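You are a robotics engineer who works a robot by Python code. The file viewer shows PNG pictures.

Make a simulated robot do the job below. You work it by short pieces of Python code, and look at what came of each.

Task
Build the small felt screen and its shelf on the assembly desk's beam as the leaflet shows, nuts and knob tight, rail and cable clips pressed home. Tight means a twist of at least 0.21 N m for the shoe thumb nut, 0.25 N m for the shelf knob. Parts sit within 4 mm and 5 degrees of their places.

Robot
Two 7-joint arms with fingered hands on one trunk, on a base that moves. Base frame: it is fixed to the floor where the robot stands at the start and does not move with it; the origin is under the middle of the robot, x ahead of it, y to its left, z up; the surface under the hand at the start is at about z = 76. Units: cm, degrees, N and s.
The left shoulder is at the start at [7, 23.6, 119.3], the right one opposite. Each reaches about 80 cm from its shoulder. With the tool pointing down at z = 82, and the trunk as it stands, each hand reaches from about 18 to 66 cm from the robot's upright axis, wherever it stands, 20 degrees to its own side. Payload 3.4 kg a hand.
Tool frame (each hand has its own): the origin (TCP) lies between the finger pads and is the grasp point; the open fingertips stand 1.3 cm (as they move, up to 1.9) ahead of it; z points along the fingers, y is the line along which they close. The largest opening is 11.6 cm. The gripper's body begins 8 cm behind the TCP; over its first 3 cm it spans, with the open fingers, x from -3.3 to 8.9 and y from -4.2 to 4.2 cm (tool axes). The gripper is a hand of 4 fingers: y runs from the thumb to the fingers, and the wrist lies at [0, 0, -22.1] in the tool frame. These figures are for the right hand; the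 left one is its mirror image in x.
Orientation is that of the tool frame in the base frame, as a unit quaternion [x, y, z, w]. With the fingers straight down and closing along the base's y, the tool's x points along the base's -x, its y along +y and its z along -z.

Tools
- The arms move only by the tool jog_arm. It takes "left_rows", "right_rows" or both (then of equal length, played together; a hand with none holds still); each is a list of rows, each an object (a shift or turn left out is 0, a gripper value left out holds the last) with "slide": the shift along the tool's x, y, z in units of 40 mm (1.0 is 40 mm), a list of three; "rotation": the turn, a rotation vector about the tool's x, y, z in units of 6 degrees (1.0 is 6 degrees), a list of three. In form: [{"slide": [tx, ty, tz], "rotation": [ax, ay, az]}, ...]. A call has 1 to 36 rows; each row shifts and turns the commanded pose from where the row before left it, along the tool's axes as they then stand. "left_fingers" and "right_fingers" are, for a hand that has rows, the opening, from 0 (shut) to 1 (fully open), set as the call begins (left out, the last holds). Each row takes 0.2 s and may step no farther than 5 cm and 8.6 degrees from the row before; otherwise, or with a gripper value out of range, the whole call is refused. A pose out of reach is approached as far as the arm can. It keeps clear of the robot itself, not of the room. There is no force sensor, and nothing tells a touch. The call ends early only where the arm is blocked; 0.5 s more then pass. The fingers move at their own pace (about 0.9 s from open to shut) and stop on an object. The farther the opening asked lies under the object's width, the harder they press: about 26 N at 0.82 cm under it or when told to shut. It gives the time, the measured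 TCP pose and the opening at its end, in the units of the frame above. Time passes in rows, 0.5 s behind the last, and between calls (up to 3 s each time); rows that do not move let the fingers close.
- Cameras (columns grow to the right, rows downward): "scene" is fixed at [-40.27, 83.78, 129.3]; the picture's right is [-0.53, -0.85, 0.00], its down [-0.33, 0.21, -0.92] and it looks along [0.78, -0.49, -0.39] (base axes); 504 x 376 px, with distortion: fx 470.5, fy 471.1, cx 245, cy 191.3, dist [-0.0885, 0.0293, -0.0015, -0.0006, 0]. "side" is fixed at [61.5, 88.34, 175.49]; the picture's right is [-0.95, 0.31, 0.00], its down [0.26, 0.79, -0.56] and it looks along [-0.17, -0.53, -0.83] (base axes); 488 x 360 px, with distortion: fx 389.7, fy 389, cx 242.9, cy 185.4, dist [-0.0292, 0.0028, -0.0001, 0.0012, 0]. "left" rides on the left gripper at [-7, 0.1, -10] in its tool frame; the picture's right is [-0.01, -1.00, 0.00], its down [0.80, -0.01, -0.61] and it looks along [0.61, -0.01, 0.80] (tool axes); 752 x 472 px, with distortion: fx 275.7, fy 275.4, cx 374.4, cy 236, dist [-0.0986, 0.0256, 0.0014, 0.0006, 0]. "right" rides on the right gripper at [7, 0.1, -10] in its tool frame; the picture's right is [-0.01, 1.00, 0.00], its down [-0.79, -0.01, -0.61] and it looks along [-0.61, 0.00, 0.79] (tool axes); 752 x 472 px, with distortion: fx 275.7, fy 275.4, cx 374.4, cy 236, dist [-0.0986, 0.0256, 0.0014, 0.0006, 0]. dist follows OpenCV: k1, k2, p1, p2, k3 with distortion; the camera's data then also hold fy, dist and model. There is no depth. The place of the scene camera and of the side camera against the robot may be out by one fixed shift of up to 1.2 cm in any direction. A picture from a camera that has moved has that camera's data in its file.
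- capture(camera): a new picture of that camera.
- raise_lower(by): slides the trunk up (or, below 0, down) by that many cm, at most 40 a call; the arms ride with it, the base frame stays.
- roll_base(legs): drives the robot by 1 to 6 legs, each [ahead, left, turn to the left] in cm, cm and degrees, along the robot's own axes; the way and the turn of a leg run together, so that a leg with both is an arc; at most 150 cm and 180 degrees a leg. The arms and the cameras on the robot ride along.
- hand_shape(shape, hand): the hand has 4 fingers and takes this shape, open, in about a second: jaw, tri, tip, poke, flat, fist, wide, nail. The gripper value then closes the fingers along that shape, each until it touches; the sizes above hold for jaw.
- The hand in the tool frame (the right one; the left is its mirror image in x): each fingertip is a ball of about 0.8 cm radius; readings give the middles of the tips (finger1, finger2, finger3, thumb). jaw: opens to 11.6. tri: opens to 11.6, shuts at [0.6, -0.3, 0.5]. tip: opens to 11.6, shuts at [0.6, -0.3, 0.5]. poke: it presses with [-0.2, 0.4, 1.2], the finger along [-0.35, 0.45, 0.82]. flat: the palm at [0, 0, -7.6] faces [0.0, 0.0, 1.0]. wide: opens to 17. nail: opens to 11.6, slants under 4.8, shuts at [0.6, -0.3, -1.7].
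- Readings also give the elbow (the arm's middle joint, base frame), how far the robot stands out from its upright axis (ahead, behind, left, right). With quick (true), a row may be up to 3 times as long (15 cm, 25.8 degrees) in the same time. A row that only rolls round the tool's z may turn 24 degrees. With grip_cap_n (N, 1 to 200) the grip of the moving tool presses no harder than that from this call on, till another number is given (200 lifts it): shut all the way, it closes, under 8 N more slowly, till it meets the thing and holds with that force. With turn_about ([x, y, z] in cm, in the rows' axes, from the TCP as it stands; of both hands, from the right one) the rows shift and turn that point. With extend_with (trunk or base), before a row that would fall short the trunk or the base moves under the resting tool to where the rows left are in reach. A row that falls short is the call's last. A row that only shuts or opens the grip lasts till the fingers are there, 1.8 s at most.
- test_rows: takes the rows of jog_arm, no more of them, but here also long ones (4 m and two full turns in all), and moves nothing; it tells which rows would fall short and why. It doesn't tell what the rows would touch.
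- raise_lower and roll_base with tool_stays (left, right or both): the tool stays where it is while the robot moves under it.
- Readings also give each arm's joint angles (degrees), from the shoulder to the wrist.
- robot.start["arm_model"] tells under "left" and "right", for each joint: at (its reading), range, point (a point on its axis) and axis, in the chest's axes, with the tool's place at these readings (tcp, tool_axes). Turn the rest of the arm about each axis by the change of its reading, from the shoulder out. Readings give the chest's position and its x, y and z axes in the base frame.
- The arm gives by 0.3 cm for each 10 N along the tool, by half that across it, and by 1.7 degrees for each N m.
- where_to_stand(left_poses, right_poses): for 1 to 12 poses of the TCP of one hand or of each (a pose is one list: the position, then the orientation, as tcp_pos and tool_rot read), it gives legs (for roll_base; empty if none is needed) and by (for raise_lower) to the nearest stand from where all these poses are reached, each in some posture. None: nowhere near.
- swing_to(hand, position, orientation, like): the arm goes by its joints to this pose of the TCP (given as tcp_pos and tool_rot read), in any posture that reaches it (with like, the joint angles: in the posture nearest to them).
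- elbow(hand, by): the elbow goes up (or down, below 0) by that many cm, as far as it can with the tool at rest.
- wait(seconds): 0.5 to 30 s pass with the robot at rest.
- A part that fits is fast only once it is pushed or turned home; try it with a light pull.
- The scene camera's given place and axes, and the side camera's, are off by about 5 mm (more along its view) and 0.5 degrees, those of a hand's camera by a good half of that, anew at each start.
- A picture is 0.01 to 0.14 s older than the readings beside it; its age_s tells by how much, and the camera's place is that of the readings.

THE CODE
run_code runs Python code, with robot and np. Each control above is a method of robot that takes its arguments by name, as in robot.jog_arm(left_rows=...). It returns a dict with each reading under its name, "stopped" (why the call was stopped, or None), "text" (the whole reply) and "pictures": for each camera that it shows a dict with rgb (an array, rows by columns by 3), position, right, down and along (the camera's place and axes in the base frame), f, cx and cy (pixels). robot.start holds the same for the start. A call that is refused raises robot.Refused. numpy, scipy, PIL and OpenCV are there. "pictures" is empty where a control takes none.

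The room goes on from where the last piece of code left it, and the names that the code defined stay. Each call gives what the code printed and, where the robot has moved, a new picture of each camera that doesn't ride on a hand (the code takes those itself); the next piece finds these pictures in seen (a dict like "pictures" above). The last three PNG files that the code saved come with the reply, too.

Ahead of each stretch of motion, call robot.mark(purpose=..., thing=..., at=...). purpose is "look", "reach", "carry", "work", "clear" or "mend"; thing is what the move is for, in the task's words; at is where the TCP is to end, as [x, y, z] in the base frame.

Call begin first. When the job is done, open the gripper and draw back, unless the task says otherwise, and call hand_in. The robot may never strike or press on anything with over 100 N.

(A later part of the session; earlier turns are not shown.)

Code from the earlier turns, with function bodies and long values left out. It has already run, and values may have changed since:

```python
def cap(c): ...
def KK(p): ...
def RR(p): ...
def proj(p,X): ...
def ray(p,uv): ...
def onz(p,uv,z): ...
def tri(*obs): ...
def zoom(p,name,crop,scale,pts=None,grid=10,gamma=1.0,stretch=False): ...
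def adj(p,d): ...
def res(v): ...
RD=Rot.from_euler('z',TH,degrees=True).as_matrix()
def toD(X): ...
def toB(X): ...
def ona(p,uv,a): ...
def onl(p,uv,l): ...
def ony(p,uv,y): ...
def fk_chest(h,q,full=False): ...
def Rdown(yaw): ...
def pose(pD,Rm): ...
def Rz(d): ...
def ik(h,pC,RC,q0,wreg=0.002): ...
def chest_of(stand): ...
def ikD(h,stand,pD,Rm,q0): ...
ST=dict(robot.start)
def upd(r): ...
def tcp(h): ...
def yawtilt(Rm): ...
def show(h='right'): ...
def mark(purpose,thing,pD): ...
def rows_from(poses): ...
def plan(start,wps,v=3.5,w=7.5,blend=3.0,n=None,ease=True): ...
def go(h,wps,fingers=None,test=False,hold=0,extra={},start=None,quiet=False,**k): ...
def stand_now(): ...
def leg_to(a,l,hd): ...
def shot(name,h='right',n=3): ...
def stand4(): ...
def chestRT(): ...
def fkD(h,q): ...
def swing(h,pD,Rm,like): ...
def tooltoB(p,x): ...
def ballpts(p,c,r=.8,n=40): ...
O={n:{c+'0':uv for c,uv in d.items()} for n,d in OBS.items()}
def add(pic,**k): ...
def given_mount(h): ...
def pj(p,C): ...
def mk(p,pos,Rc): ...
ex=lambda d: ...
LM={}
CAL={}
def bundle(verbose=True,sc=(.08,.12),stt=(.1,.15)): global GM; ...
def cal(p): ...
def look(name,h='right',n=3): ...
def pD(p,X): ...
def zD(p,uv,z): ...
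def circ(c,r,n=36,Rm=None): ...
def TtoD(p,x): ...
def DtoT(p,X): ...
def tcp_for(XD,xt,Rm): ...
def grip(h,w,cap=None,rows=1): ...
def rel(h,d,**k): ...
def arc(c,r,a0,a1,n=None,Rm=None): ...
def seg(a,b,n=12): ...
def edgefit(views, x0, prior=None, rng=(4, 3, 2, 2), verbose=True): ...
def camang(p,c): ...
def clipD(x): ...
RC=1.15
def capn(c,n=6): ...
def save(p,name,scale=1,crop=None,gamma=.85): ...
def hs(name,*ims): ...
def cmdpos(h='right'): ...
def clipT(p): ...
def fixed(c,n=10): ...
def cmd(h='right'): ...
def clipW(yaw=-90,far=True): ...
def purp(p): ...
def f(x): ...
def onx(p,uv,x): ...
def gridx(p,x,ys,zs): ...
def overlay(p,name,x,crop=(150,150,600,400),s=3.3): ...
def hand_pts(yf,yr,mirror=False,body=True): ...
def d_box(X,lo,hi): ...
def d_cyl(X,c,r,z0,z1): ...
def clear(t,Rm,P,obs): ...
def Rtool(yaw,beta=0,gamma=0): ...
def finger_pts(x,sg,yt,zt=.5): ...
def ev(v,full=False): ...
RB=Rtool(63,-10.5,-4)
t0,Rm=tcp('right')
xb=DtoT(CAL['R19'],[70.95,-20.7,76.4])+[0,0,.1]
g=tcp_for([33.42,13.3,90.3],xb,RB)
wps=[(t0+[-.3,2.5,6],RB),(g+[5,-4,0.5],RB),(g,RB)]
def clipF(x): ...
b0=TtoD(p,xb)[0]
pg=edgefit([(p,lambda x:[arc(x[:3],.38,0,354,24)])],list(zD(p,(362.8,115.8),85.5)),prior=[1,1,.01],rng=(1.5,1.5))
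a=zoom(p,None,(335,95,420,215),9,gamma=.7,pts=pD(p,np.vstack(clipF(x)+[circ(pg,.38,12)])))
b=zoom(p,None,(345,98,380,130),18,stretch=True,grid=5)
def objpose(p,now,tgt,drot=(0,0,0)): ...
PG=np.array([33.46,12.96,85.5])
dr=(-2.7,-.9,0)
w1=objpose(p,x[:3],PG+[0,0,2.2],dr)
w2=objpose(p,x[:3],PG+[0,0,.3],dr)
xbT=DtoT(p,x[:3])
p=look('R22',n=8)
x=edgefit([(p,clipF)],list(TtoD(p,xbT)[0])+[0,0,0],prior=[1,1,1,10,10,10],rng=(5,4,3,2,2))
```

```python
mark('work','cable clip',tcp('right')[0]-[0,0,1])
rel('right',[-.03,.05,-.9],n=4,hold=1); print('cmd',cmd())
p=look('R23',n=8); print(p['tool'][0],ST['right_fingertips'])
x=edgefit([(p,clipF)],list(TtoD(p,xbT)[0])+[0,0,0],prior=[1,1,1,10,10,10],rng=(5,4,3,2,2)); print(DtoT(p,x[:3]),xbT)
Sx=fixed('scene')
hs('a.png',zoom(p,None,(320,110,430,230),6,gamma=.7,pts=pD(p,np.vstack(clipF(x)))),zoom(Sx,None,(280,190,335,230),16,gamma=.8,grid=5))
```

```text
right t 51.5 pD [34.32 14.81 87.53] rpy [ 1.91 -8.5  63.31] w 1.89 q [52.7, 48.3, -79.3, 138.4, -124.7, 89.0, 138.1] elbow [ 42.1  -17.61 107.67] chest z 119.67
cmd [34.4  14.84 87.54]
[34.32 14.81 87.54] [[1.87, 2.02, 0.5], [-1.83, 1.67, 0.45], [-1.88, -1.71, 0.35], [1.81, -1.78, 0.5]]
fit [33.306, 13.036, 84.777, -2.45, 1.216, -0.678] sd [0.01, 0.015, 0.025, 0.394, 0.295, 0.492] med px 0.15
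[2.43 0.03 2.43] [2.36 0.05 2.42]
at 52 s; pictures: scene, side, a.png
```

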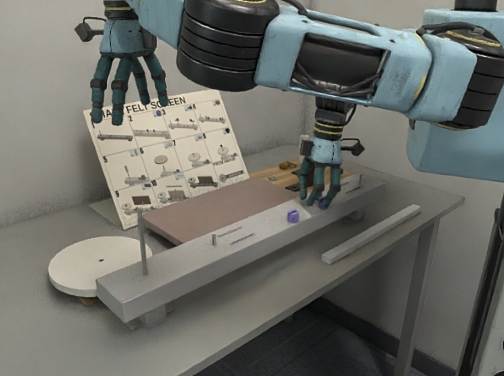

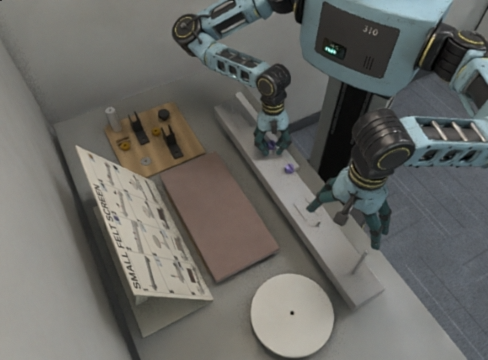

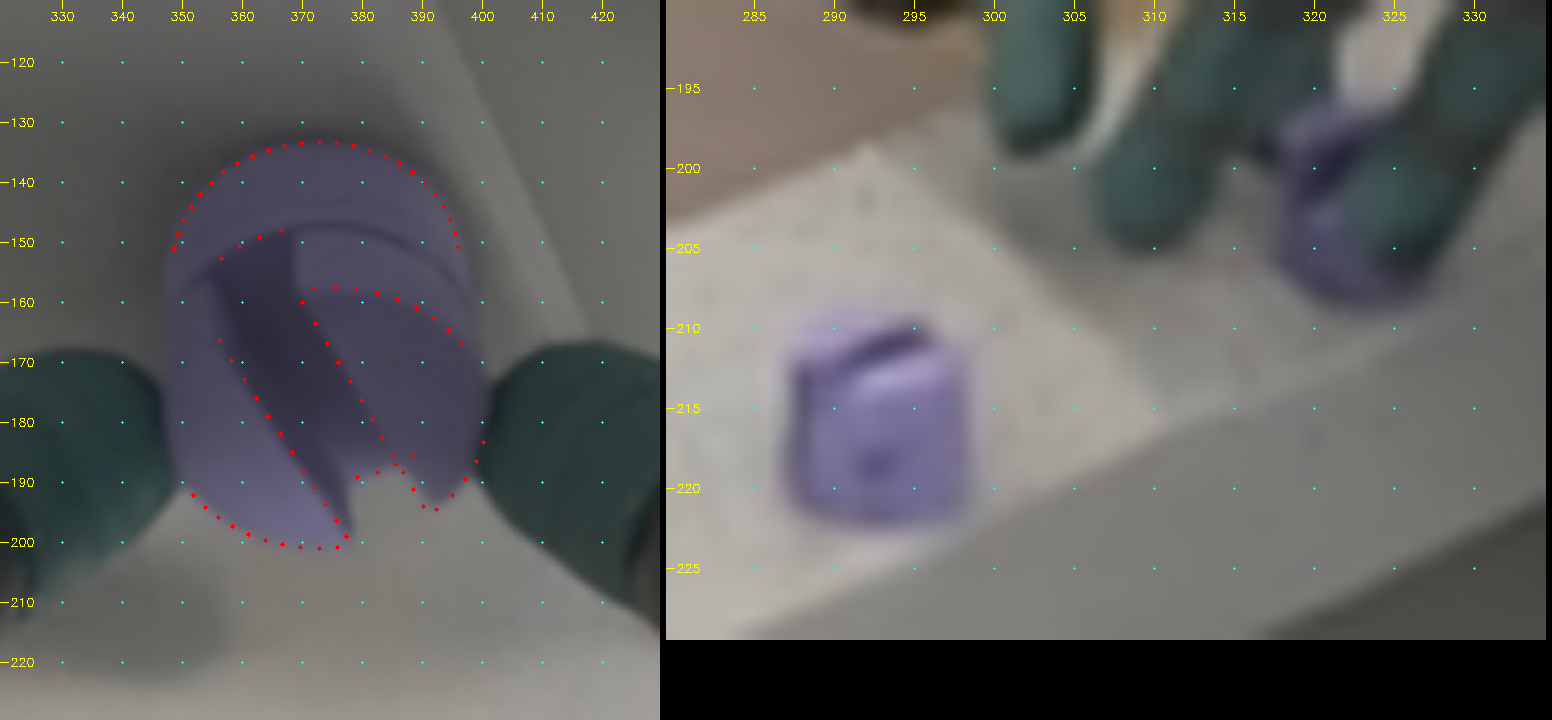

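```python
t0,Rm=tcp('right')
gp=tcp_for([33.42,12.95,87.05],[1.9,0,1.55],Rm); print(gp)
go('right',[(t0+[0,0,.3],None),(gp,None)],fingers=2.9/11.6,n=4,blend=.3,extra={'grip_cap_n':200})
Sa=fixed('scene'); p=look('R24',n=6); x=edgefit([(p,clipF)],[33.4,12.95,84.75,0,0,0],prior=[1,1,1,2,2,10])
go('right',[(tcp('right')[0]-[0,0,.05],None)],fingers=0,n=1,hold=1)
rel('right',[0,0,-1.45],n=5,hold=1); print('cmd',cmd(),ST['right_fingertips'])
Sx=fixed('scene'); p=look('R25',n=6)
for s_ in (Sa,Sx): print(np.round(purp(s_)[205:213,321:325].mean(1),1))
hs('a.png',zoom(Sa,None,(305,190,335,215),24,gamma=.8,grid=5),zoom(Sx,None,(305,190,335,215),24,gamma=.8,grid=5))
zoom(p,'b.png',(320,110,430,230),6,gamma=.7)
```

```text
[34.21 14.4  88.86]
right t 52.7 pD [34.22 14.44 88.79] rpy [ 1.92 -8.49 63.15] w 2.77 q [54.6, 49.2, -78.9, 140.1, -122.5, 89.6, 138.9] elbow [ 42.28 -18.03 108.69] chest z 119.74
fit [33.335, 13.055, 84.874, 2.472, 2.579, -0.036] sd [0.011, 0.022, 0.035, 0.534, 0.333, 0.576] med px 0.25
right t 54.8 pD [34.24 14.4  88.77] rpy [ 1.92 -8.49 63.15] w 0.01 q [54.6, 49.3, -78.9, 140.1, -122.5, 89.6, 138.9] elbow [ 42.28 -18.03 108.69] chest z 119.74
right t 56.3 pD [34.17 14.51 88.57] rpy [ 1.98 -7.84 63.32] w 0.01 q [54.3, 49.0, -79.0, 139.1, -122.2, 89.5, 138.1] elbow [ 42.39 -18.12 108.48] chest z 119.75
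cmd [34.26 14.43 87.36] [[1.91, 0.58, 0.34], [-1.91, 0.58, 0.37], [-1.89, -0.34, 0.39], [1.79, -0.24, 0.3]]
[27.3 27.  24.4 17.5  7.6  0.2 -3.2 -3.7]
[33.  31.4 27.3 18.7  8.   0.  -3.  -3.2]
at 56 s; pictures: scene, side, a.png, b.png
```

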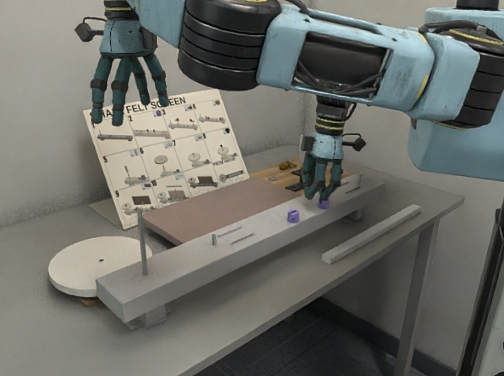

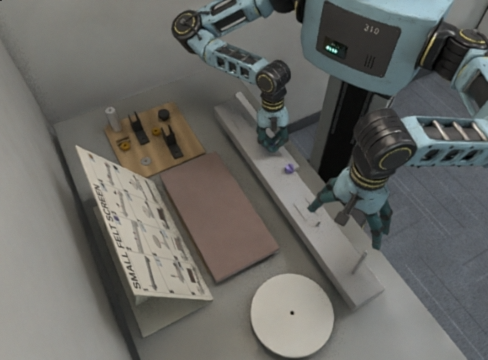

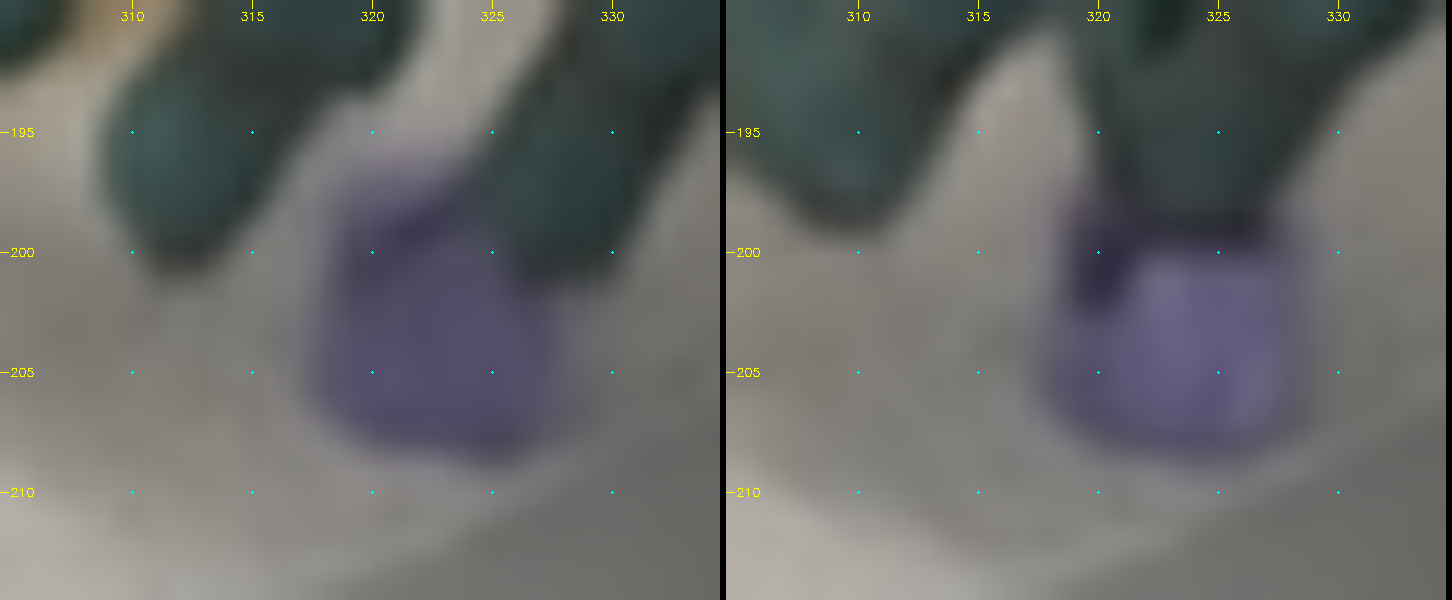

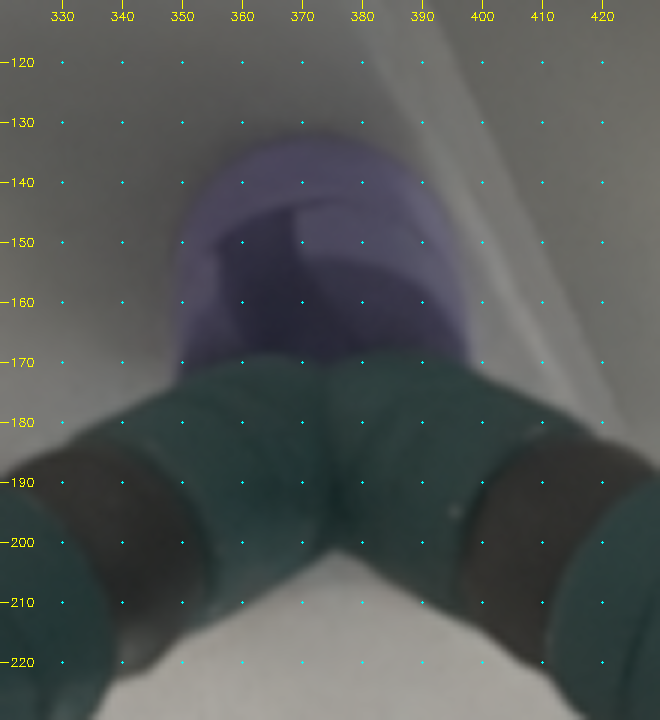

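```python
c0=cmd(); Rm=CAL['R24']['tool'][1]
gq=tcp_for([33.38,12.98,86.25],[1.9,0,.45],Rm); print(gq)
go('right',[(c0+[0,0,1.5],Rm)],start=(c0,Rm),n=2,quiet=True)
go('right',[(c0+[0,0,1.5],Rm),(gq,Rm)],start=(c0+[0,0,1.5],Rm),fingers=3.0/11.6,n=5)
grip('right',1.5,cap=2.5,rows=2)
pa=look('R26',n=6);Sa=fixed('scene')
rel('right',[0,0,.6],n=3,hold=1); print('cmd',cmd(),ST['right_fingertips'])
p=look('R27',n=6);Sx=fixed('scene')
for s_ in (Sa,Sx): print(np.round(purp(s_)[203:213,319:323].mean(1),1))
for q in(pa,p): x=edgefit([(q,clipF)],[33.4,12.95,84.8,0,0,0],prior=[1,1,1,2,2,10])
hs('a.png',zoom(Sa,None,(305,190,335,215),24,gamma=.8,grid=5),zoom(Sx,None,(305,190,335,215),24,gamma=.8,grid=5))
hs('b.png',zoom(pa,None,(320,110,430,230),6,gamma=.7),zoom(p,None,(320,110,430,230),6,gamma=.7))
```

```text
[34.21 14.59 86.98]
right t 59.0 pD [34.19 14.67 88.15] rpy [ 2.3  -7.79 63.39] w 2.9 q [53.6, 48.7, -79.0, 138.4, -122.7, 89.1, 137.7] elbow [ 42.44 -17.86 108.27] chest z 119.74
t 59.9 width 2.04 [[1.99, 1.0, -0.15], [-1.91, 1.45, 0.45], [-1.83, -1.41, 0.39], [1.77, -1.89, 0.57]]
right t 61.1 pD [34.21 14.74 88.15] rpy [ 2.1  -8.06 63.24] w 2.06 q [53.5, 48.6, -79.0, 138.8, -123.1, 89.3, 138.3] elbow [ 42.43 -17.55 108.34] chest z 119.79
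cmd [34.19 14.57 87.56] [[1.87, 0.89, -0.02], [-1.91, 1.45, 0.45], [-1.95, -1.32, 0.36], [1.79, -1.81, 0.45]]
[23.  24.9 25.7 25.  20.5 11.9  2.6 -2.7 -4.3 -4.3]
[24.7 26.8 27.6 26.2 21.2 12.1  2.9 -2.8 -4.3 -4. ]
fit [33.351, 13.041, 84.716, 1.015, 1.316, -2.62] sd [0.021, 0.021, 0.043, 0.462, 0.478, 0.491] med px 0.19
fit [33.372, 13.086, 84.852, -0.023, 3.687, -1.51] sd [0.015, 0.026, 0.048, 0.422, 0.355, 0.557] med px 0.23
at 61 s; pictures: scene, side, a.png, b.png
```

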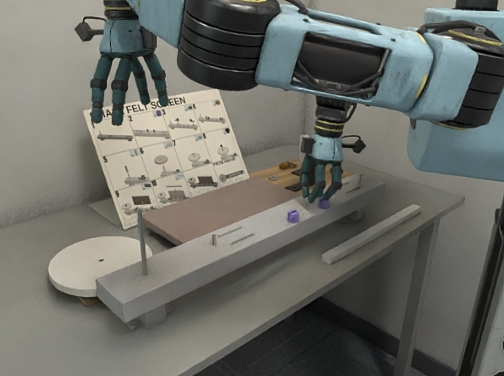

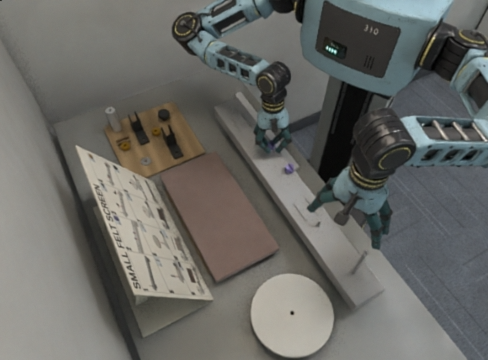

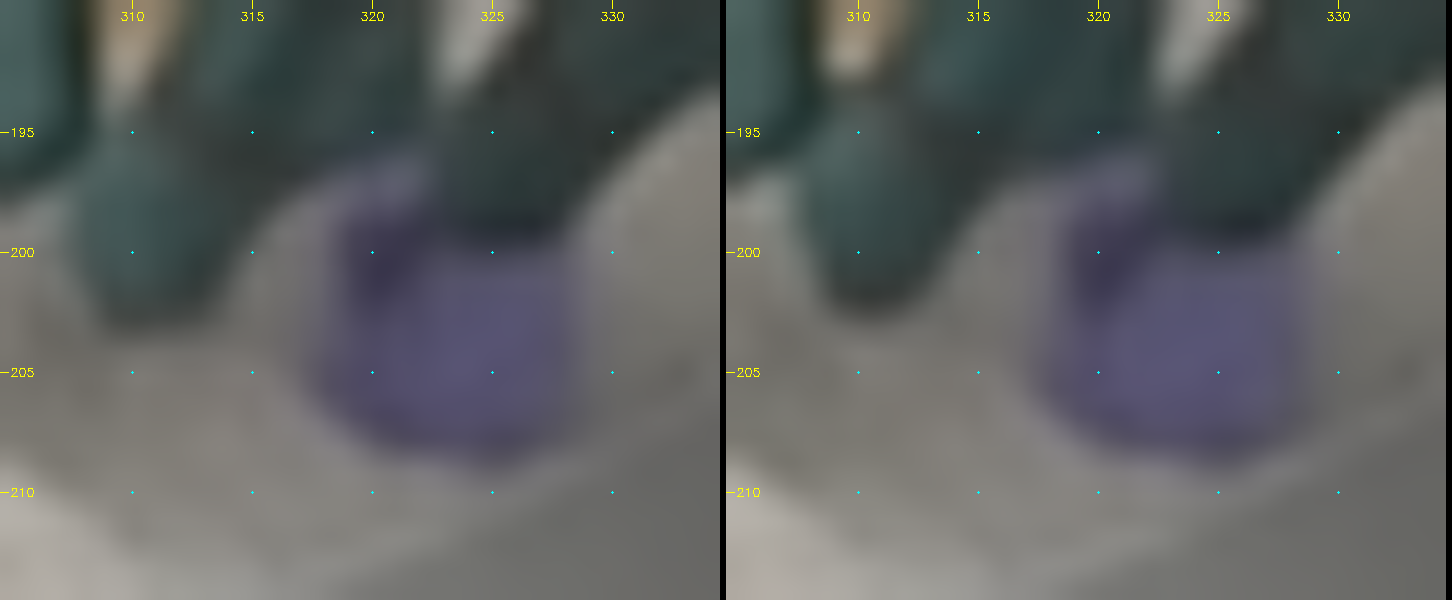

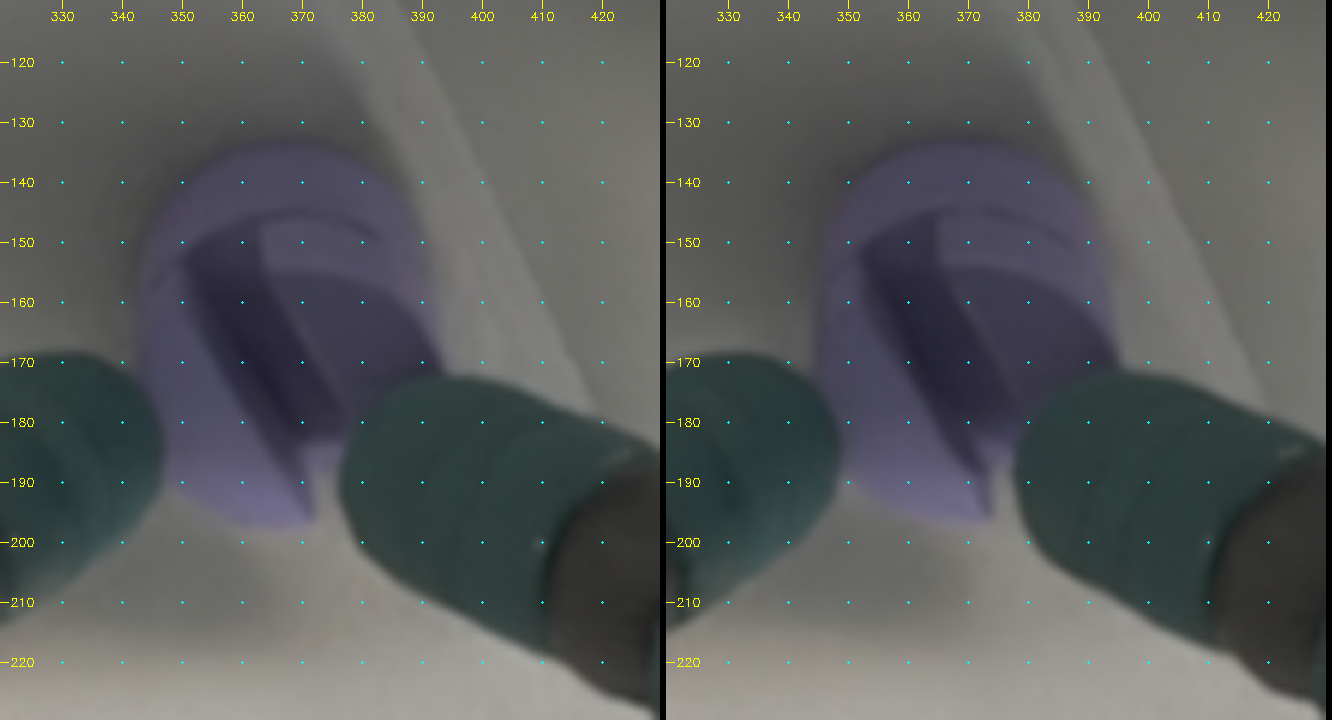

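```python
mark('mend','cable clip',gq)
c0=cmd(); top=np.array([gq[0],gq[1]-.05,88.9])
go('right',[(top,Rm)],start=(c0,Rm),fingers=3.3/11.6,n=2,hold=1,extra={'grip_cap_n':200}); print(ST['right_fingertips'])
go('right',[(gq,Rm)],start=(top,Rm),n=4)
grip('right',1.5,cap=2.5,rows=2)
pa=look('R26',n=6);Sa=fixed('scene')
rel('right',[0,0,.6],n=3,hold=1); print('cmd',cmd(),ST['right_fingertips'])
p=look('R27',n=6);Sx=fixed('scene')
for q in(pa,p): x=edgefit([(q,clipF)],[33.4,12.95,84.8,0,0,0],prior=[1,1,1,2,2,10],rng=(6,4,3,2))
hs('a.png',zoom(Sa,None,(305,190,335,215),24,gamma=.8,grid=5),zoom(Sx,None,(305,190,335,215),24,gamma=.8,grid=5))
hs('b.png',zoom(pa,None,(320,110,430,230),6,gamma=.7),zoom(p,None,(320,110,430,230),6,gamma=.7))
```

```text
right t 62.1 pD [34.31 14.47 88.77] rpy [ 1.92 -8.49 63.15] w 3.31 q [54.0, 49.0, -78.3, 139.9, -122.6, 90.0, 138.7] elbow [ 42.43 -18.   108.6 ] chest z 119.86
[[1.93, 2.45, 0.49], [-1.88, 2.42, 0.49], [-1.95, -2.42, 0.49], [1.82, -2.45, 0.38]]
right t 63.2 pD [34.39 14.59 87.12] rpy [ 1.91 -8.5  63.31] w 3.34 q [52.0, 49.0, -80.2, 138.3, -126.0, 87.9, 137.9] elbow [ 42.03 -17.68 107.57] chest z 119.87
t 64.4 width 1.92 [[1.95, 1.85, 0.59], [-1.91, 1.27, 0.42], [-1.9, -1.37, 0.33], [1.85, -1.8, 0.42]]
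right t 65.3 pD [34.34 14.57 87.38] rpy [ 1.79 -8.68 63.16] w 1.83 q [52.4, 49.0, -79.7, 138.8, -125.4, 88.4, 138.1] elbow [ 41.93 -17.89 107.9 ] chest z 119.86
cmd [34.24 14.6  87.58] [[1.95, 1.85, 0.59], [-1.91, 1.27, 0.42], [-1.9, -1.37, 0.33], [1.87, -1.69, 0.42]]
fit [33.364, 13.15, 84.811, 1.177, 0.316, -1.56] sd [0.012, 0.018, 0.029, 0.482, 0.336, 0.48] med px 0.16
fit [33.339, 13.067, 84.735, 0.966, 0.042, 0.056] sd [0.01, 0.018, 0.029, 0.449, 0.279, 0.556] med px 0.21
at 65 s; pictures: scene, side, a.png, b.png
```

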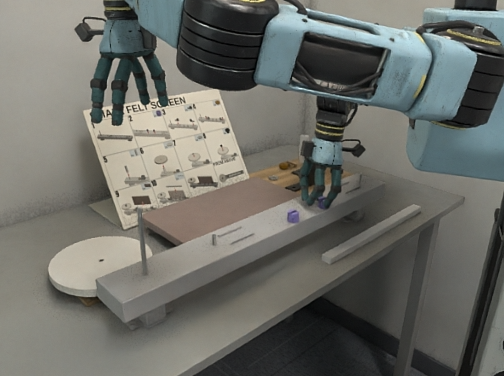

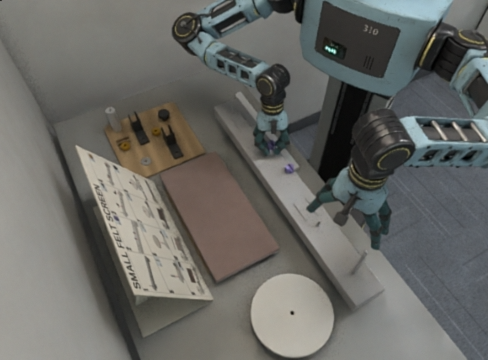

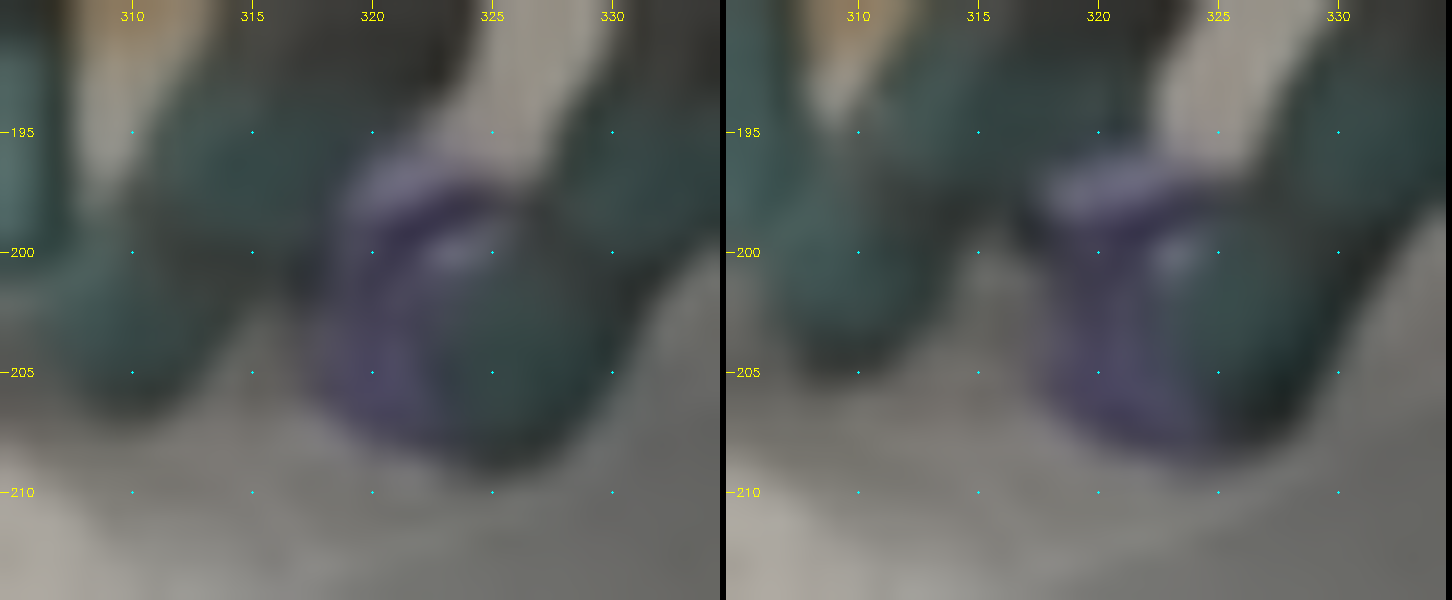

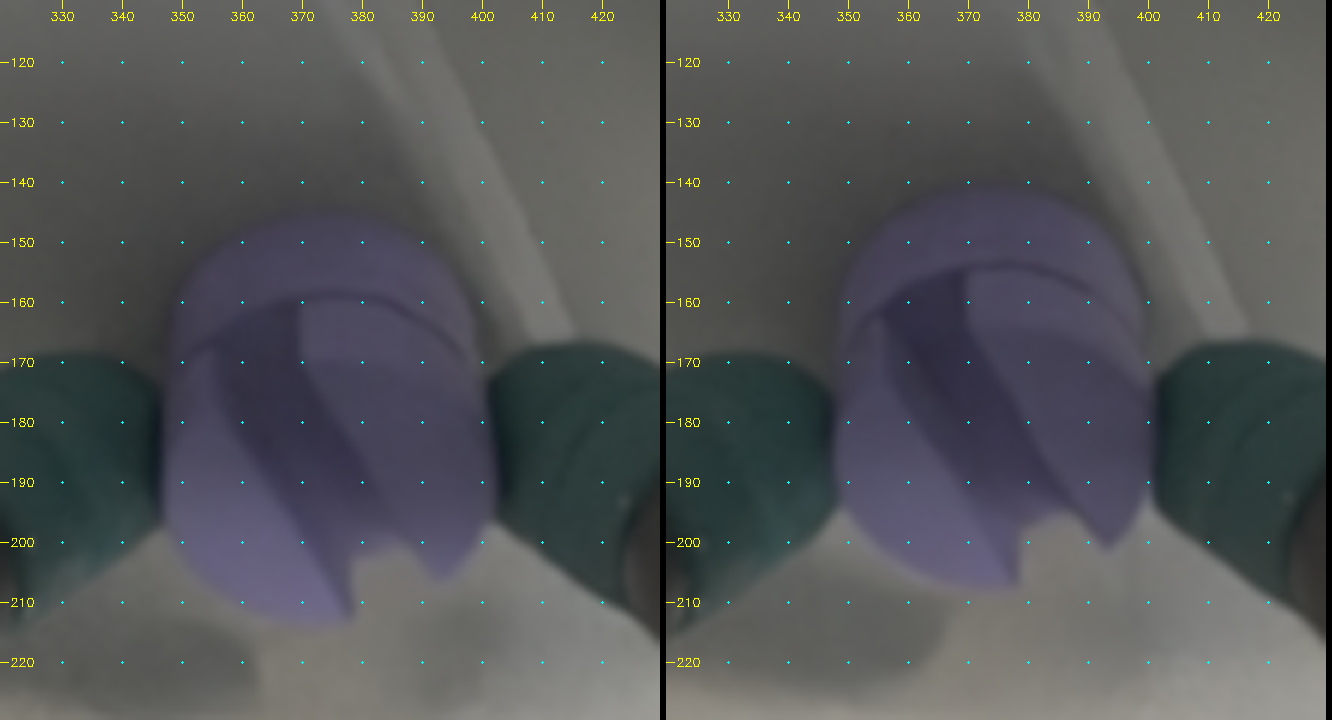

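```python
T2={'shoeA':([57.15,-11,80.7],270),'shoeB':([64.7,-18.4,80.7],270),'nutB':([71,-15.1,78.2],90),'sleeve':([70.9,-24.5,84],90),'washer':([67.3,-6.7,78],90),'shoeR':([36.4,0.7,89],90),'nutR':([36.4,-5.6,87],90),'shoeL':([36.4,37,89],270),'nutL':([36.4,41.5,87],270),'post':([36.4,56.4,99],270),'postH':([36.4,56.4,108],270)}
for st in [(3,10,25),(5,15,38),(7,20,45)]:
  print(st)
  for n,(p_,yaw) in T2.items():
    for z in ([120] if n not in('shoeR','nutR') else [128,138]):
        stand=st+(z,)
        q,e,el=ikD('right',stand,p_,Rdown(yaw),[65,50,-75,90,-105,85,90-yaw+30]); c,Rc=chest_of(stand)
        print('  ',n,z,np.round(q),round(e,2),'elbow',np.round(el),'rel',np.round(Rc.T@(toB(p_)-c)))
```

```text
(3, 10, 25)
   shoeA 120 [  54.   78.  -80.   99. -102.   66. -133.] 0.0 elbow [ 36. -29. 116.] rel [ 40. -42. -39.]
   shoeB 120 [  54.   73.  -75.   73.  -94.   68. -155.] 0.0 elbow [ 38. -28. 114.] rel [ 44. -52. -39.]
   nutB 120 [ 58.  51. -71.  42. -99.  71.  14.] 0.0 elbow [ 43. -19. 111.] rel [ 51. -51. -42.]
   sleeve 120 [ 61.  61. -69.  42. -95.  77.   3.] 0.0 elbow [ 41. -23. 113.] rel [ 47. -60. -36.]
   washer 120 [  56.   53.  -74.   63. -103.   71.   34.] 0.0 elbow [ 42. -20. 110.] rel [ 51. -42. -42.]
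   shoeR 128 [  44.   73.  -84.  139. -129.   75.   95.] 0.0 elbow [ 37. -28. 120.] rel [ 26. -23. -39.]
   shoeR 138 [  31.   63.  -85.  121. -140.   66.   93.] 0.0 elbow [ 36. -26. 126.] rel [ 26. -23. -49.]
   nutR 128 [  44.   86.  -92.  139. -132.   63.   88.] 0.0 elbow [ 33. -32. 125.] rel [ 24. -28. -41.]
   nutR 138 [  30.   72.  -89.  120. -142.   55.   90.] 0.0 elbow [ 35. -29. 128.] rel [ 24. -28. -51.]
   shoeL 120 [  66.   -5.  -79.   74. -116.   95.  -79.] 0.0 elbow [ 39.   7. 110.] rel [ 42.  10. -31.]
   nutL 120 [  67.  -17.  -81.   54. -117.   90.  -86.] 0.0 elbow [ 36.  11. 111.] rel [ 44.  14. -33.]
   post 120 [ 91. -21. -90.  49. -90.  79. -85.] 10.36 elbow [ 36.  13. 120.] rel [ 50.  28. -21.]
   postH 120 [103. -21. -90.  47. -79.  83. -86.] 10.75 elbow [ 35.  13. 126.] rel [ 50.  28. -12.]
(5, 15, 38)
   shoeA 120 [  57.  107.  -98.  109.  -94.   50. -140.] 0.0 elbow [ 38. -24. 123.] rel [ 25. -53. -39.]
   shoeB 120 [  58.  100.  -97.   82.  -77.   53. -165.] 0.0 elbow [ 40. -22. 121.] rel [ 26. -63. -39.]
   nutB 120 [ 47.  83. -82.  61. -76.  57.  12.] 0.0 elbow [ 45. -18. 116.] rel [ 33. -64. -42.]
   sleeve 120 [ 53.  90. -87.  53. -68.  64.  -5.] 0.0 elbow [ 43. -20. 119.] rel [ 28. -72. -36.]
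   washer 120 [ 50.  85. -85.  82. -88.  56.  34.] 0.0 elbow [ 45. -18. 117.] rel [ 36. -55. -42.]
   shoeR 128 [  90.  106. -145.  142. -135.   60.   86.] 3.56 elbow [ 36. -24. 126.] rel [ 16. -31. -39.]
   shoeR 138 [  29.   85. -100.  131. -155.   49.  112.] 0.0 elbow [ 43. -19. 133.] rel [ 16. -31. -49.]
   nutR 128 [  69.  119. -134.  142. -140.   47.   77.] 1.28 elbow [ 31. -26. 130.] rel [ 12. -36. -41.]
   nutR 138 [  24.   90. -104.  125. -162.   37.  114.] 0.06 elbow [ 42. -21. 135.] rel [ 12. -36. -51.]
   shoeL 120 [  59.   21.  -75.  106. -117.  100.  -63.] 0.0 elbow [ 48.   9. 107.] rel [ 38.  -2. -31.]
   nutL 120 [  60.   13.  -76.   93. -119.   97.  -67.] 0.0 elbow [ 46.  13. 107.] rel [ 41.   2. -33.]
   post 120 [ 91. -21. -90.  36. -89.  90. -85.] 0.41 elbow [ 36.  25. 121.] rel [ 50.  13. -21.]
   postH 120 [103. -21. -90.  35. -79.  96. -85.] 0.99 elbow [ 36.  25. 126.] rel [ 50.  13. -12.]
(7, 20, 45)
   shoeA 120 [  63.  123. -112.  108.  -88.   43. -154.] 0.0 elbow [ 37. -18. 125.] rel [ 14. -57. -39.]
   shoeB 120 [  93.  120. -122.   83.  -90.   60. -170.] 1.36 elbow [ 38. -18. 118.] rel [ 14. -68. -39.]
   nutB 120 [  54.   96. -106.   63.  -56.   48.   -2.] 0.0 elbow [ 47. -12. 119.] rel [ 20. -70. -42.]
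   sleeve 120 [  73.  100. -119.   47.  -53.   61.  -19.] 0.0 elbow [ 46. -13. 119.] rel [ 14. -77. -36.]
   washer 120 [  56.  101. -102.   86.  -77.   45.   24.] 0.0 elbow [ 46. -13. 121.] rel [ 24. -62. -42.]
   shoeR 128 [  80.  144. -145.  142. -137.   50.   56.] 3.97 elbow [ 26. -19. 129.] rel [  7. -34. -39.]
   shoeR 138 [  63.  100. -145.  132. -162.   37.  112.] 1.82 elbow [ 45. -14. 137.] rel [  7. -34. -49.]
   nutR 128 [  64.  143. -141.  141. -142.   35.   61.] 0.0 elbow [ 27. -18. 135.] rel [  3. -39. -41.]
   nutR 138 [  58.  105. -145.  123. -162.   25.  107.] 2.76 elbow [ 43. -15. 139.] rel [  3. -39. -51.]
   shoeL 120 [  53.   38.  -73.  126. -117.  101.  -53.] 0.0 elbow [ 52.  11. 107.] rel [ 33.  -9. -31.]
   nutL 120 [  53.   29.  -74.  115. -120.  100.  -57.] 0.0 elbow [ 51.  15. 106.] rel [ 36.  -6. -33.]
   post 120 [  78.    2.  -73.   76. -106.  103.  -65.] 0.0 elbow [ 46.  28. 115.] rel [ 47.   5. -21.]
   postH 120 [ 89.   1. -70.  72. -97. 109. -65.] 0.0 elbow [ 46.  29. 121.] rel [ 47.   5. -12.]
at 65 s; pictures: none, as the robot has not moved
```

```python
mark('clear','cable clip',[35.5,13.5,93])
c0=cmd()
go('right',[(c0+[0,0,.2],Rm),(c0+[.3,0,2.5],Rm),(np.array([37.5,12,93]),Rdown(72))],start=(c0,Rm),fingers=4.4/11.6,extra={'grip_cap_n':200},v=2.2,blend=1)
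mark('reach','shoe',[57.15,-11,80.8])
tgt=[57.15,-10.8,89]
q,e,el=ikD('right',stand4(),tgt,Rdown(270),[58,80,-75,105,-100,75,-133]); print(q,el)
q0=np.array(ST['right_joint angles'])
for t in np.linspace(0,1,5):
    p_,A,pts=fkD('right',q0+(q-q0)*t); print(np.round(p_),np.round(toD(A[:,2]),2),'elbow',np.round(pts[3]))
swing('right',tgt,Rdown(270),q)
p=look('R28',n=6); save(p,'a.png',2,gamma=.7)
```

```text
right t 67.0 pD [37.62 12.06 93.  ] rpy [ 0.08  0.09 72.22] w 4.38 q [61.2, 49.9, -72.3, 135.8, -106.3, 99.4, 125.2] elbow [ 43.62 -17.59 110.89] chest z 119.87
[  59.29   85.7   -73.59  107.33  -96.41   77.24 -132.25] [ 35.19 -30.74 118.16]
[37. 12. 93.] [-0. -0. -1.] elbow [ 44. -18. 111.]
[43.  8. 91.] [-0.05 -0.02 -1.  ] elbow [ 42. -22. 113.]
[48.  4. 90.] [-0.07 -0.02 -1.  ] elbow [ 40. -25. 114.]
[53. -3. 89.] [-0.05 -0.   -1.  ] elbow [ 38. -28. 116.]
[ 57. -11.  89.] [-0. -0. -1.] elbow [ 35. -31. 118.]
right t 71.8 pD [ 57.17 -10.79  88.95] rpy [ -0.16   0.02 -90.01] w 4.41 q [57.7, 86.6, -71.6, 108.2, -96.2, 77.4, -132.4] elbow [ 34.62 -30.96 118.48] chest z 119.73
at 72 s; pictures: scene, side, a.png
```

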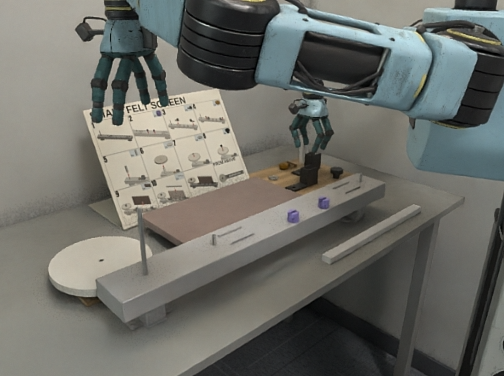

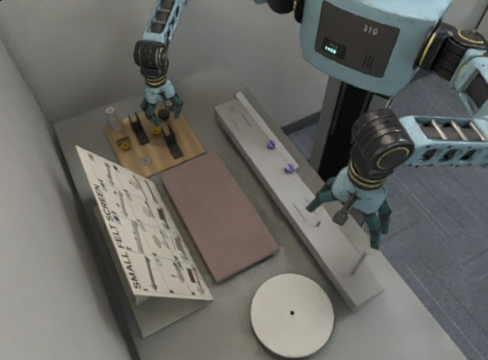

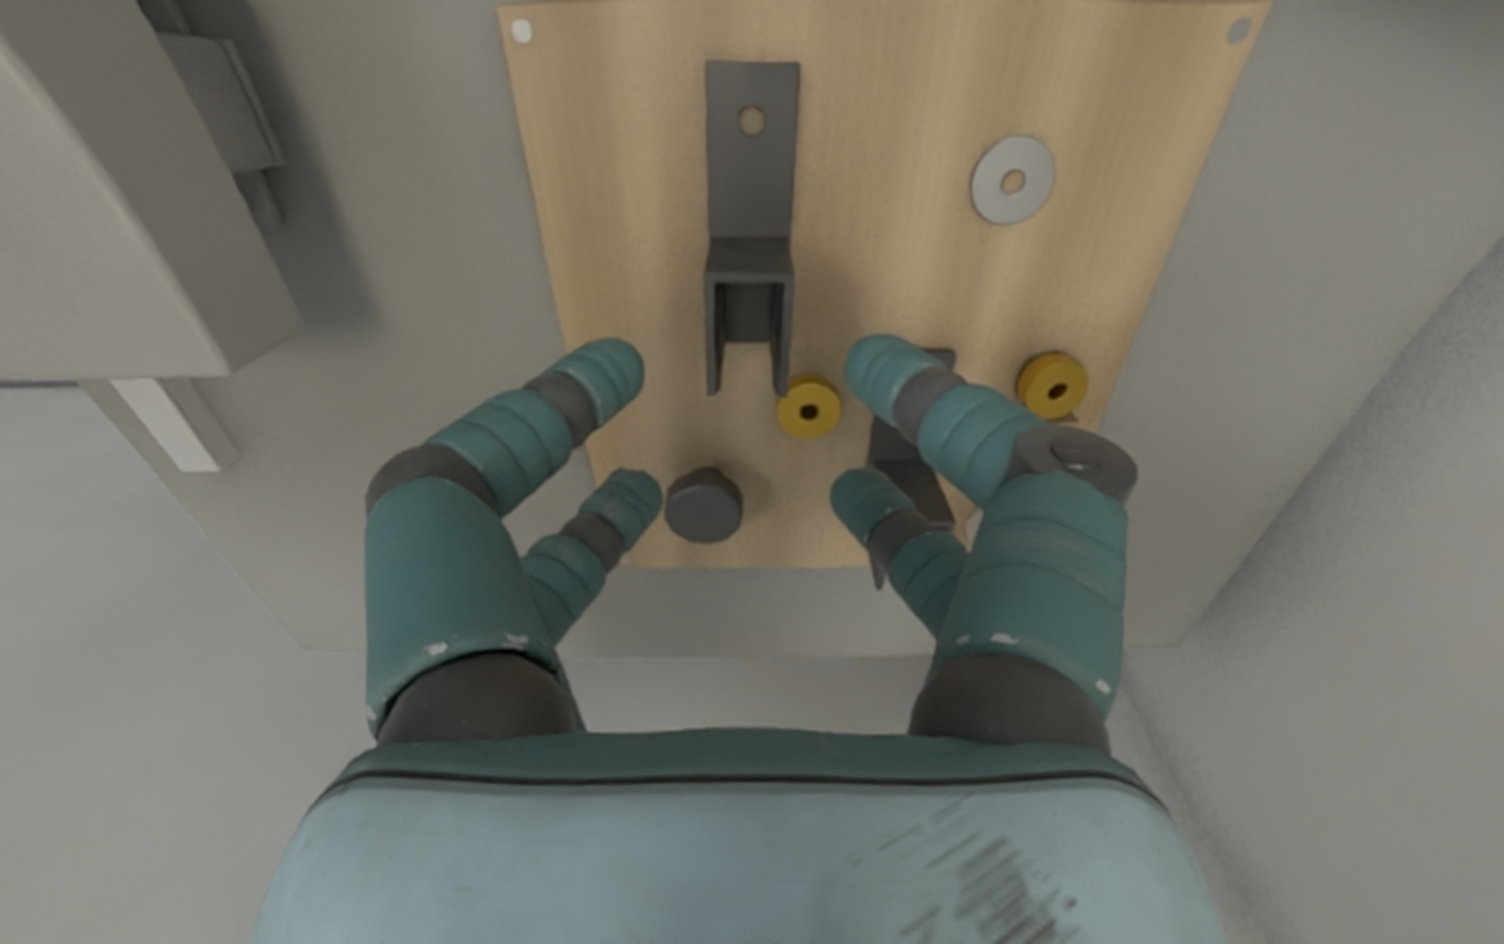

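```python
p=CAL['R28']
pts=pD(p,[LM[n] for n in('shoeAhole','plAfl','plAnl','shAfo','shAno','shAnc','shAfci','shAnci','TSnl','TSfl','washer','nutA','nutB','knob','Tnl','Tfl')]);print(pts)
zoom(p,'a.png',(320,15,440,280),5.5,gamma=.6,pts=pts)
hs('b.png',zoom(p,None,(240,0,280,40),8,gamma=.7,pts=pts),zoom(p,None,(600,0,640,40),8,gamma=.7,pts=pts),zoom(p,None,(480,60,535,120),8,gamma=.7,pts=pts),zoom(p,None,(500,170,550,215),8,gamma=.7,pts=pts))
```

```text
[[375.58  57.54]
 [400.49  27.95]
 [351.62  27.01]
 [393.24 195.  ]
 [354.31 196.34]
 [351.74 133.58]
 [391.41 136.94]
 [356.93 138.77]
 [259.52  12.14]
 [618.96  11.29]
 [506.5   87.64]
 [404.15 204.47]
 [528.94 193.35]
 [351.4  255.94]
 [246.06  -0.56]
 [636.26  -6.02]]
at 72 s; pictures: a.png, b.png
```

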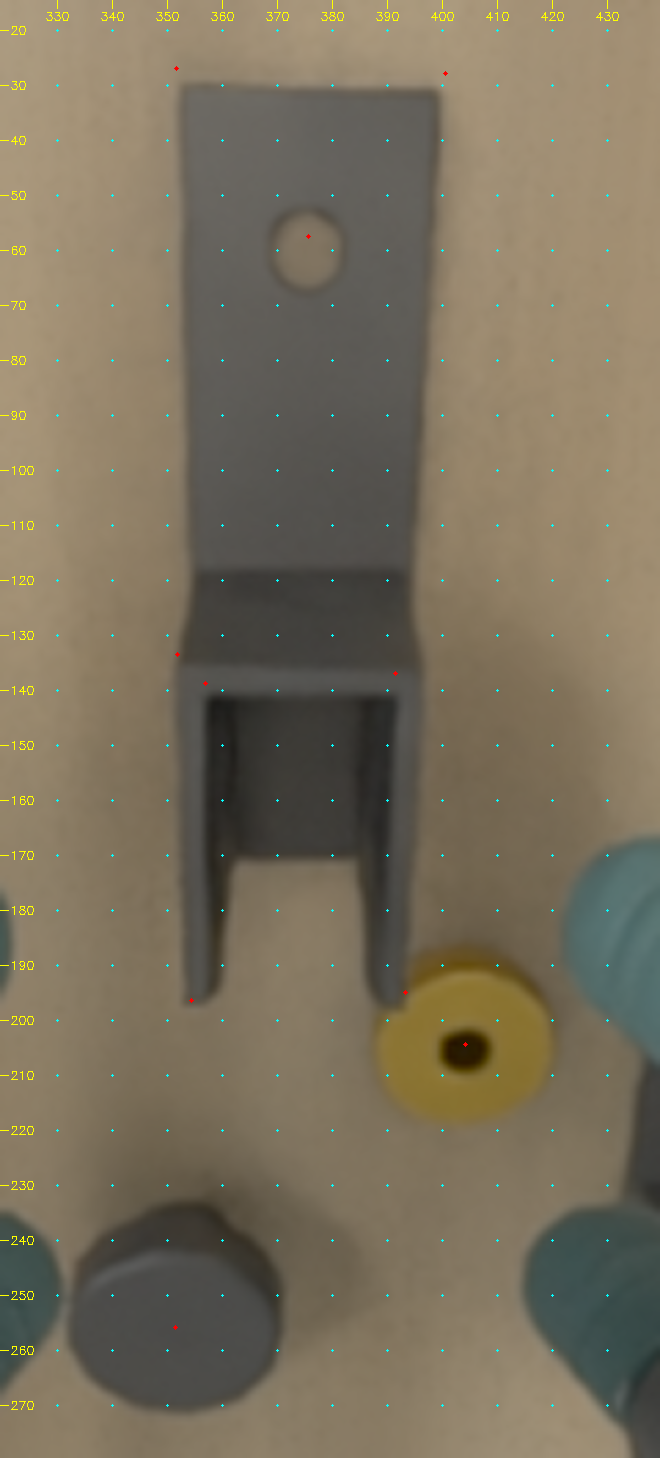

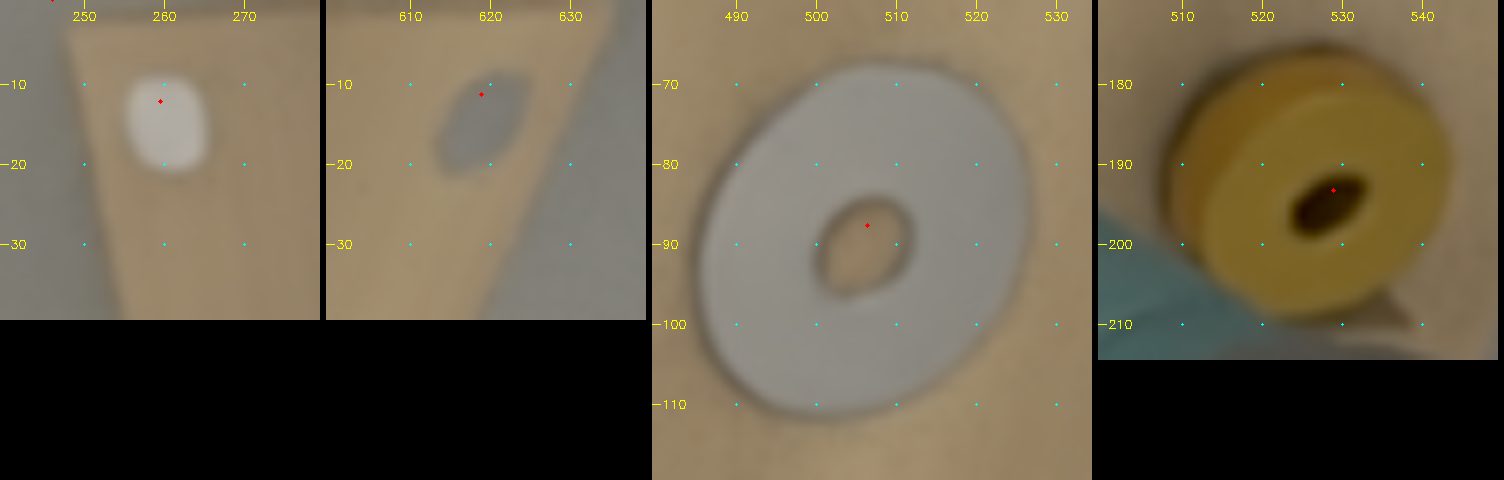

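```python
add('R28',shoeAhole=(375.3,60),plAfl=(399.5,30.8),plAnl=(352.5,29.8),shAfo=(393,198),shAno=(353,197),shAnc=(352,135.3),shAfci=(391.7,141.3),shAnci=(357,141),TSnl=(260.3,15),TSfl=(619,15),washer=(506,90.3),nutA=(404.2,205.7),nutB=(528.3,195.3),knob=(351.3,256.3))
add('R21',peg1top=(362.9,116.4)); O['peg1top']['R3']=(664,367.2)
add('R22',railLf=(461.3,134.3),railLn=(490,122.3))
bundle(); print()
for n in('peg1top','studRtop','studLtop','posttop','shoeAhole','shoeBhole','TSnl','TSfl','washer','nutA','nutB','knob'): print(n,LM[n])
def shoe_parts(b,Rm,dm):
    e,W,T,u1,u2,Wp,H,rh=dm; P=lambda u,v,w:np.array(b)+Rm@[u,v,w]
    return dict(end=seg(P(e,-W+.2,T),P(e,W-.2,T)),s1=seg(P(e+.2,W,T),P(u1-.3,W,T)),s2=seg(P(e+.2,-W,T),P(u1-.3,-W,T)),hole=arc(P(0,0,T),rh,0,345,16,Rm=Rm),
      foot=seg(P(u1,-1.2,T),P(u1,1.2,T)),top=seg(P(u1,-1.2,H),P(u1,1.2,H)),t1=seg(P(u1+.2,Wp,H),P(u2-.2,Wp,H)),t2=seg(P(u1+.2,-Wp,H),P(u2-.2,-Wp,H)),
      o1=seg(P(u2,Wp-.05,H),P(u2,Wp-.3,H),4),o2=seg(P(u2,-Wp+.05,H),P(u2,-Wp+.3,H),4),tin=seg(P(u1+.33,-1,H),P(u1+.33,1,H)))
def sf(keys): return lambda x:[shoe_parts(x[:3],Rz(-90+x[3]),x[4:])[k] for k in keys]
x=edgefit([(CAL['R28'],sf(['end','s1','s2','hole','foot','top','t1','t2','o1','o2','tin'])),(CAL['R2'],sf(['end','s1','s2','hole','t2','o2','tin'])),(CAL['R3'],sf(['s1','s2','hole','t2','t1','o2','o1','tin'])),(CAL['R1'],sf(['end','s1','s2','hole','t1']))],[57.35,-4.8,76.4,0,-1.8,1.62,.5,4.0,8.45,1.45,5.2,.47],prior=[1,1,.01,3]+[.5]*8,rng=(3,2,2,1.5))
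SH=x[4:].copy(); XA=x[:4].copy()
```

```text
mount corr [ 0.09 -0.28  0.27 -0.02 -0.31  0.16] [ 0.37  0.02 -0.39 -0.22  0.05  0.14] cost 95.01542256870033
D0 rms 0.38 vs tcp [-0.8  -0.62 -0.82] [-0.02 -0.1   0.3 ] {}
L0 rms 0.32 vs tcp [-0.02 -0.05  0.03] [0.03 0.04 0.  ] vs cam [-0.02  0.03 -0.05] [-0.01  0.01  0.  ] {'plAfl': [-0.1, 1.5]}
L1 rms 0.35 vs tcp [-0.01  0.04 -0.04] [ 0.01 -0.07 -0.01] vs cam [ 0.04 -0.02  0.04] [ 0.03 -0.01 -0.02] {}
R0 rms 0.28 vs tcp [-0.02 -0.03  0.09] [ 0.26 -0.03  0.02] vs cam [0.04 0.03 0.12] [ 0.08 -0.03 -0.01] {}
R1 rms 0.37 vs tcp [-0.03  0.06 -0.01] [0.07 0.04 0.  ] vs cam [ 0.04 -0.03  0.02] [-0.02 -0.05  0.01] {}
R15 rms 0.11 vs tcp [-0.01  0.05  0.05] [-0.05 -0.02  0.02] vs cam [-0.   -0.04 -0.06] [-0.01  0.   -0.01] {}
R2 rms 0.22 vs tcp [-0.04  0.08 -0.01] [-0.02 -0.03 -0.09] vs cam [ 0.03 -0.04 -0.01] [-0.01  0.03 -0.  ] {}
R21 rms 0.05 vs tcp [-0.07 -0.12 -0.05] [ 0.02  0.02 -0.05] vs cam [0.04 0.03 0.02] [-0.   -0.02  0.03] {}
R22 rms 0.14 vs tcp [ 0.12 -0.02 -0.  ] [-0.02 -0.   -0.06] vs cam [-0.06 -0.01 -0.  ] [0.   0.02 0.06] {}
R28 rms 0.24 vs tcp [-0.09  0.01 -0.03] [ 0.    0.01 -0.03] vs cam [0.06 0.05 0.03] [-0.01  0.03  0.1 ] {}
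R3 rms 0.21 vs tcp [-0.06 -0.03  0.08] [-0.02 -0.09 -0.02] vs cam [-0.02 -0.03 -0.12] [-0.05 -0.02  0.02] {}
R4 rms 0.06 vs tcp [ 0.06 -0.05 -0.01] [ 0.07 -0.    0.04] vs cam [-0.    0.08  0.03] [-0.01  0.01 -0.02] {}
R7 rms 0.34 vs tcp [-0.07  0.12 -0.06] [ 0.01 -0.04 -0.01] vs cam [ 0.04 -0.08 -0.03] [-0.02 -0.04 -0.06] {}
S0 rms 0.42 vs tcp [-0.23 -0.28 -0.87] [-0.09  0.54  0.28] {'posttop': [-0.2, 1.3]}
tip [ 1.22 -0.75] tip [-3.02 -1.28] tip [2.88 1.47] tip [-1.75  1.73] 
peg1top [33.42 12.85 85.55]
studRtop [36.29 -5.63 87.19]
studLtop [36.38 41.48 87.15]
posttop [36.35 56.32 96.92]
shoeAhole [57.34 -4.83 77.09]
shoeBhole [ 64.7  -15.63  77.1 ]
TSnl [49.61 -1.88 76.66]
TSfl [74.03 -1.88 76.56]
washer [67.25 -6.79 76.75]
nutA [ 59.79 -16.27  78.06]
nutB [ 70.98 -15.21  78.03]
knob [ 54.81 -21.34  79.13]
fit [57.357, -4.871, 76.4, -0.686, -1.875, 1.668, 0.526, 3.931, 8.397, 1.299, 5.4, 0.344] sd [0.006, 0.015, 0.01, 0.062, 0.017, 0.006, 0.026, 0.015, 0.019, 0.005, 0.017, 0.009] med px 0.26
at 72 s; pictures: none, as the robot has not moved
```

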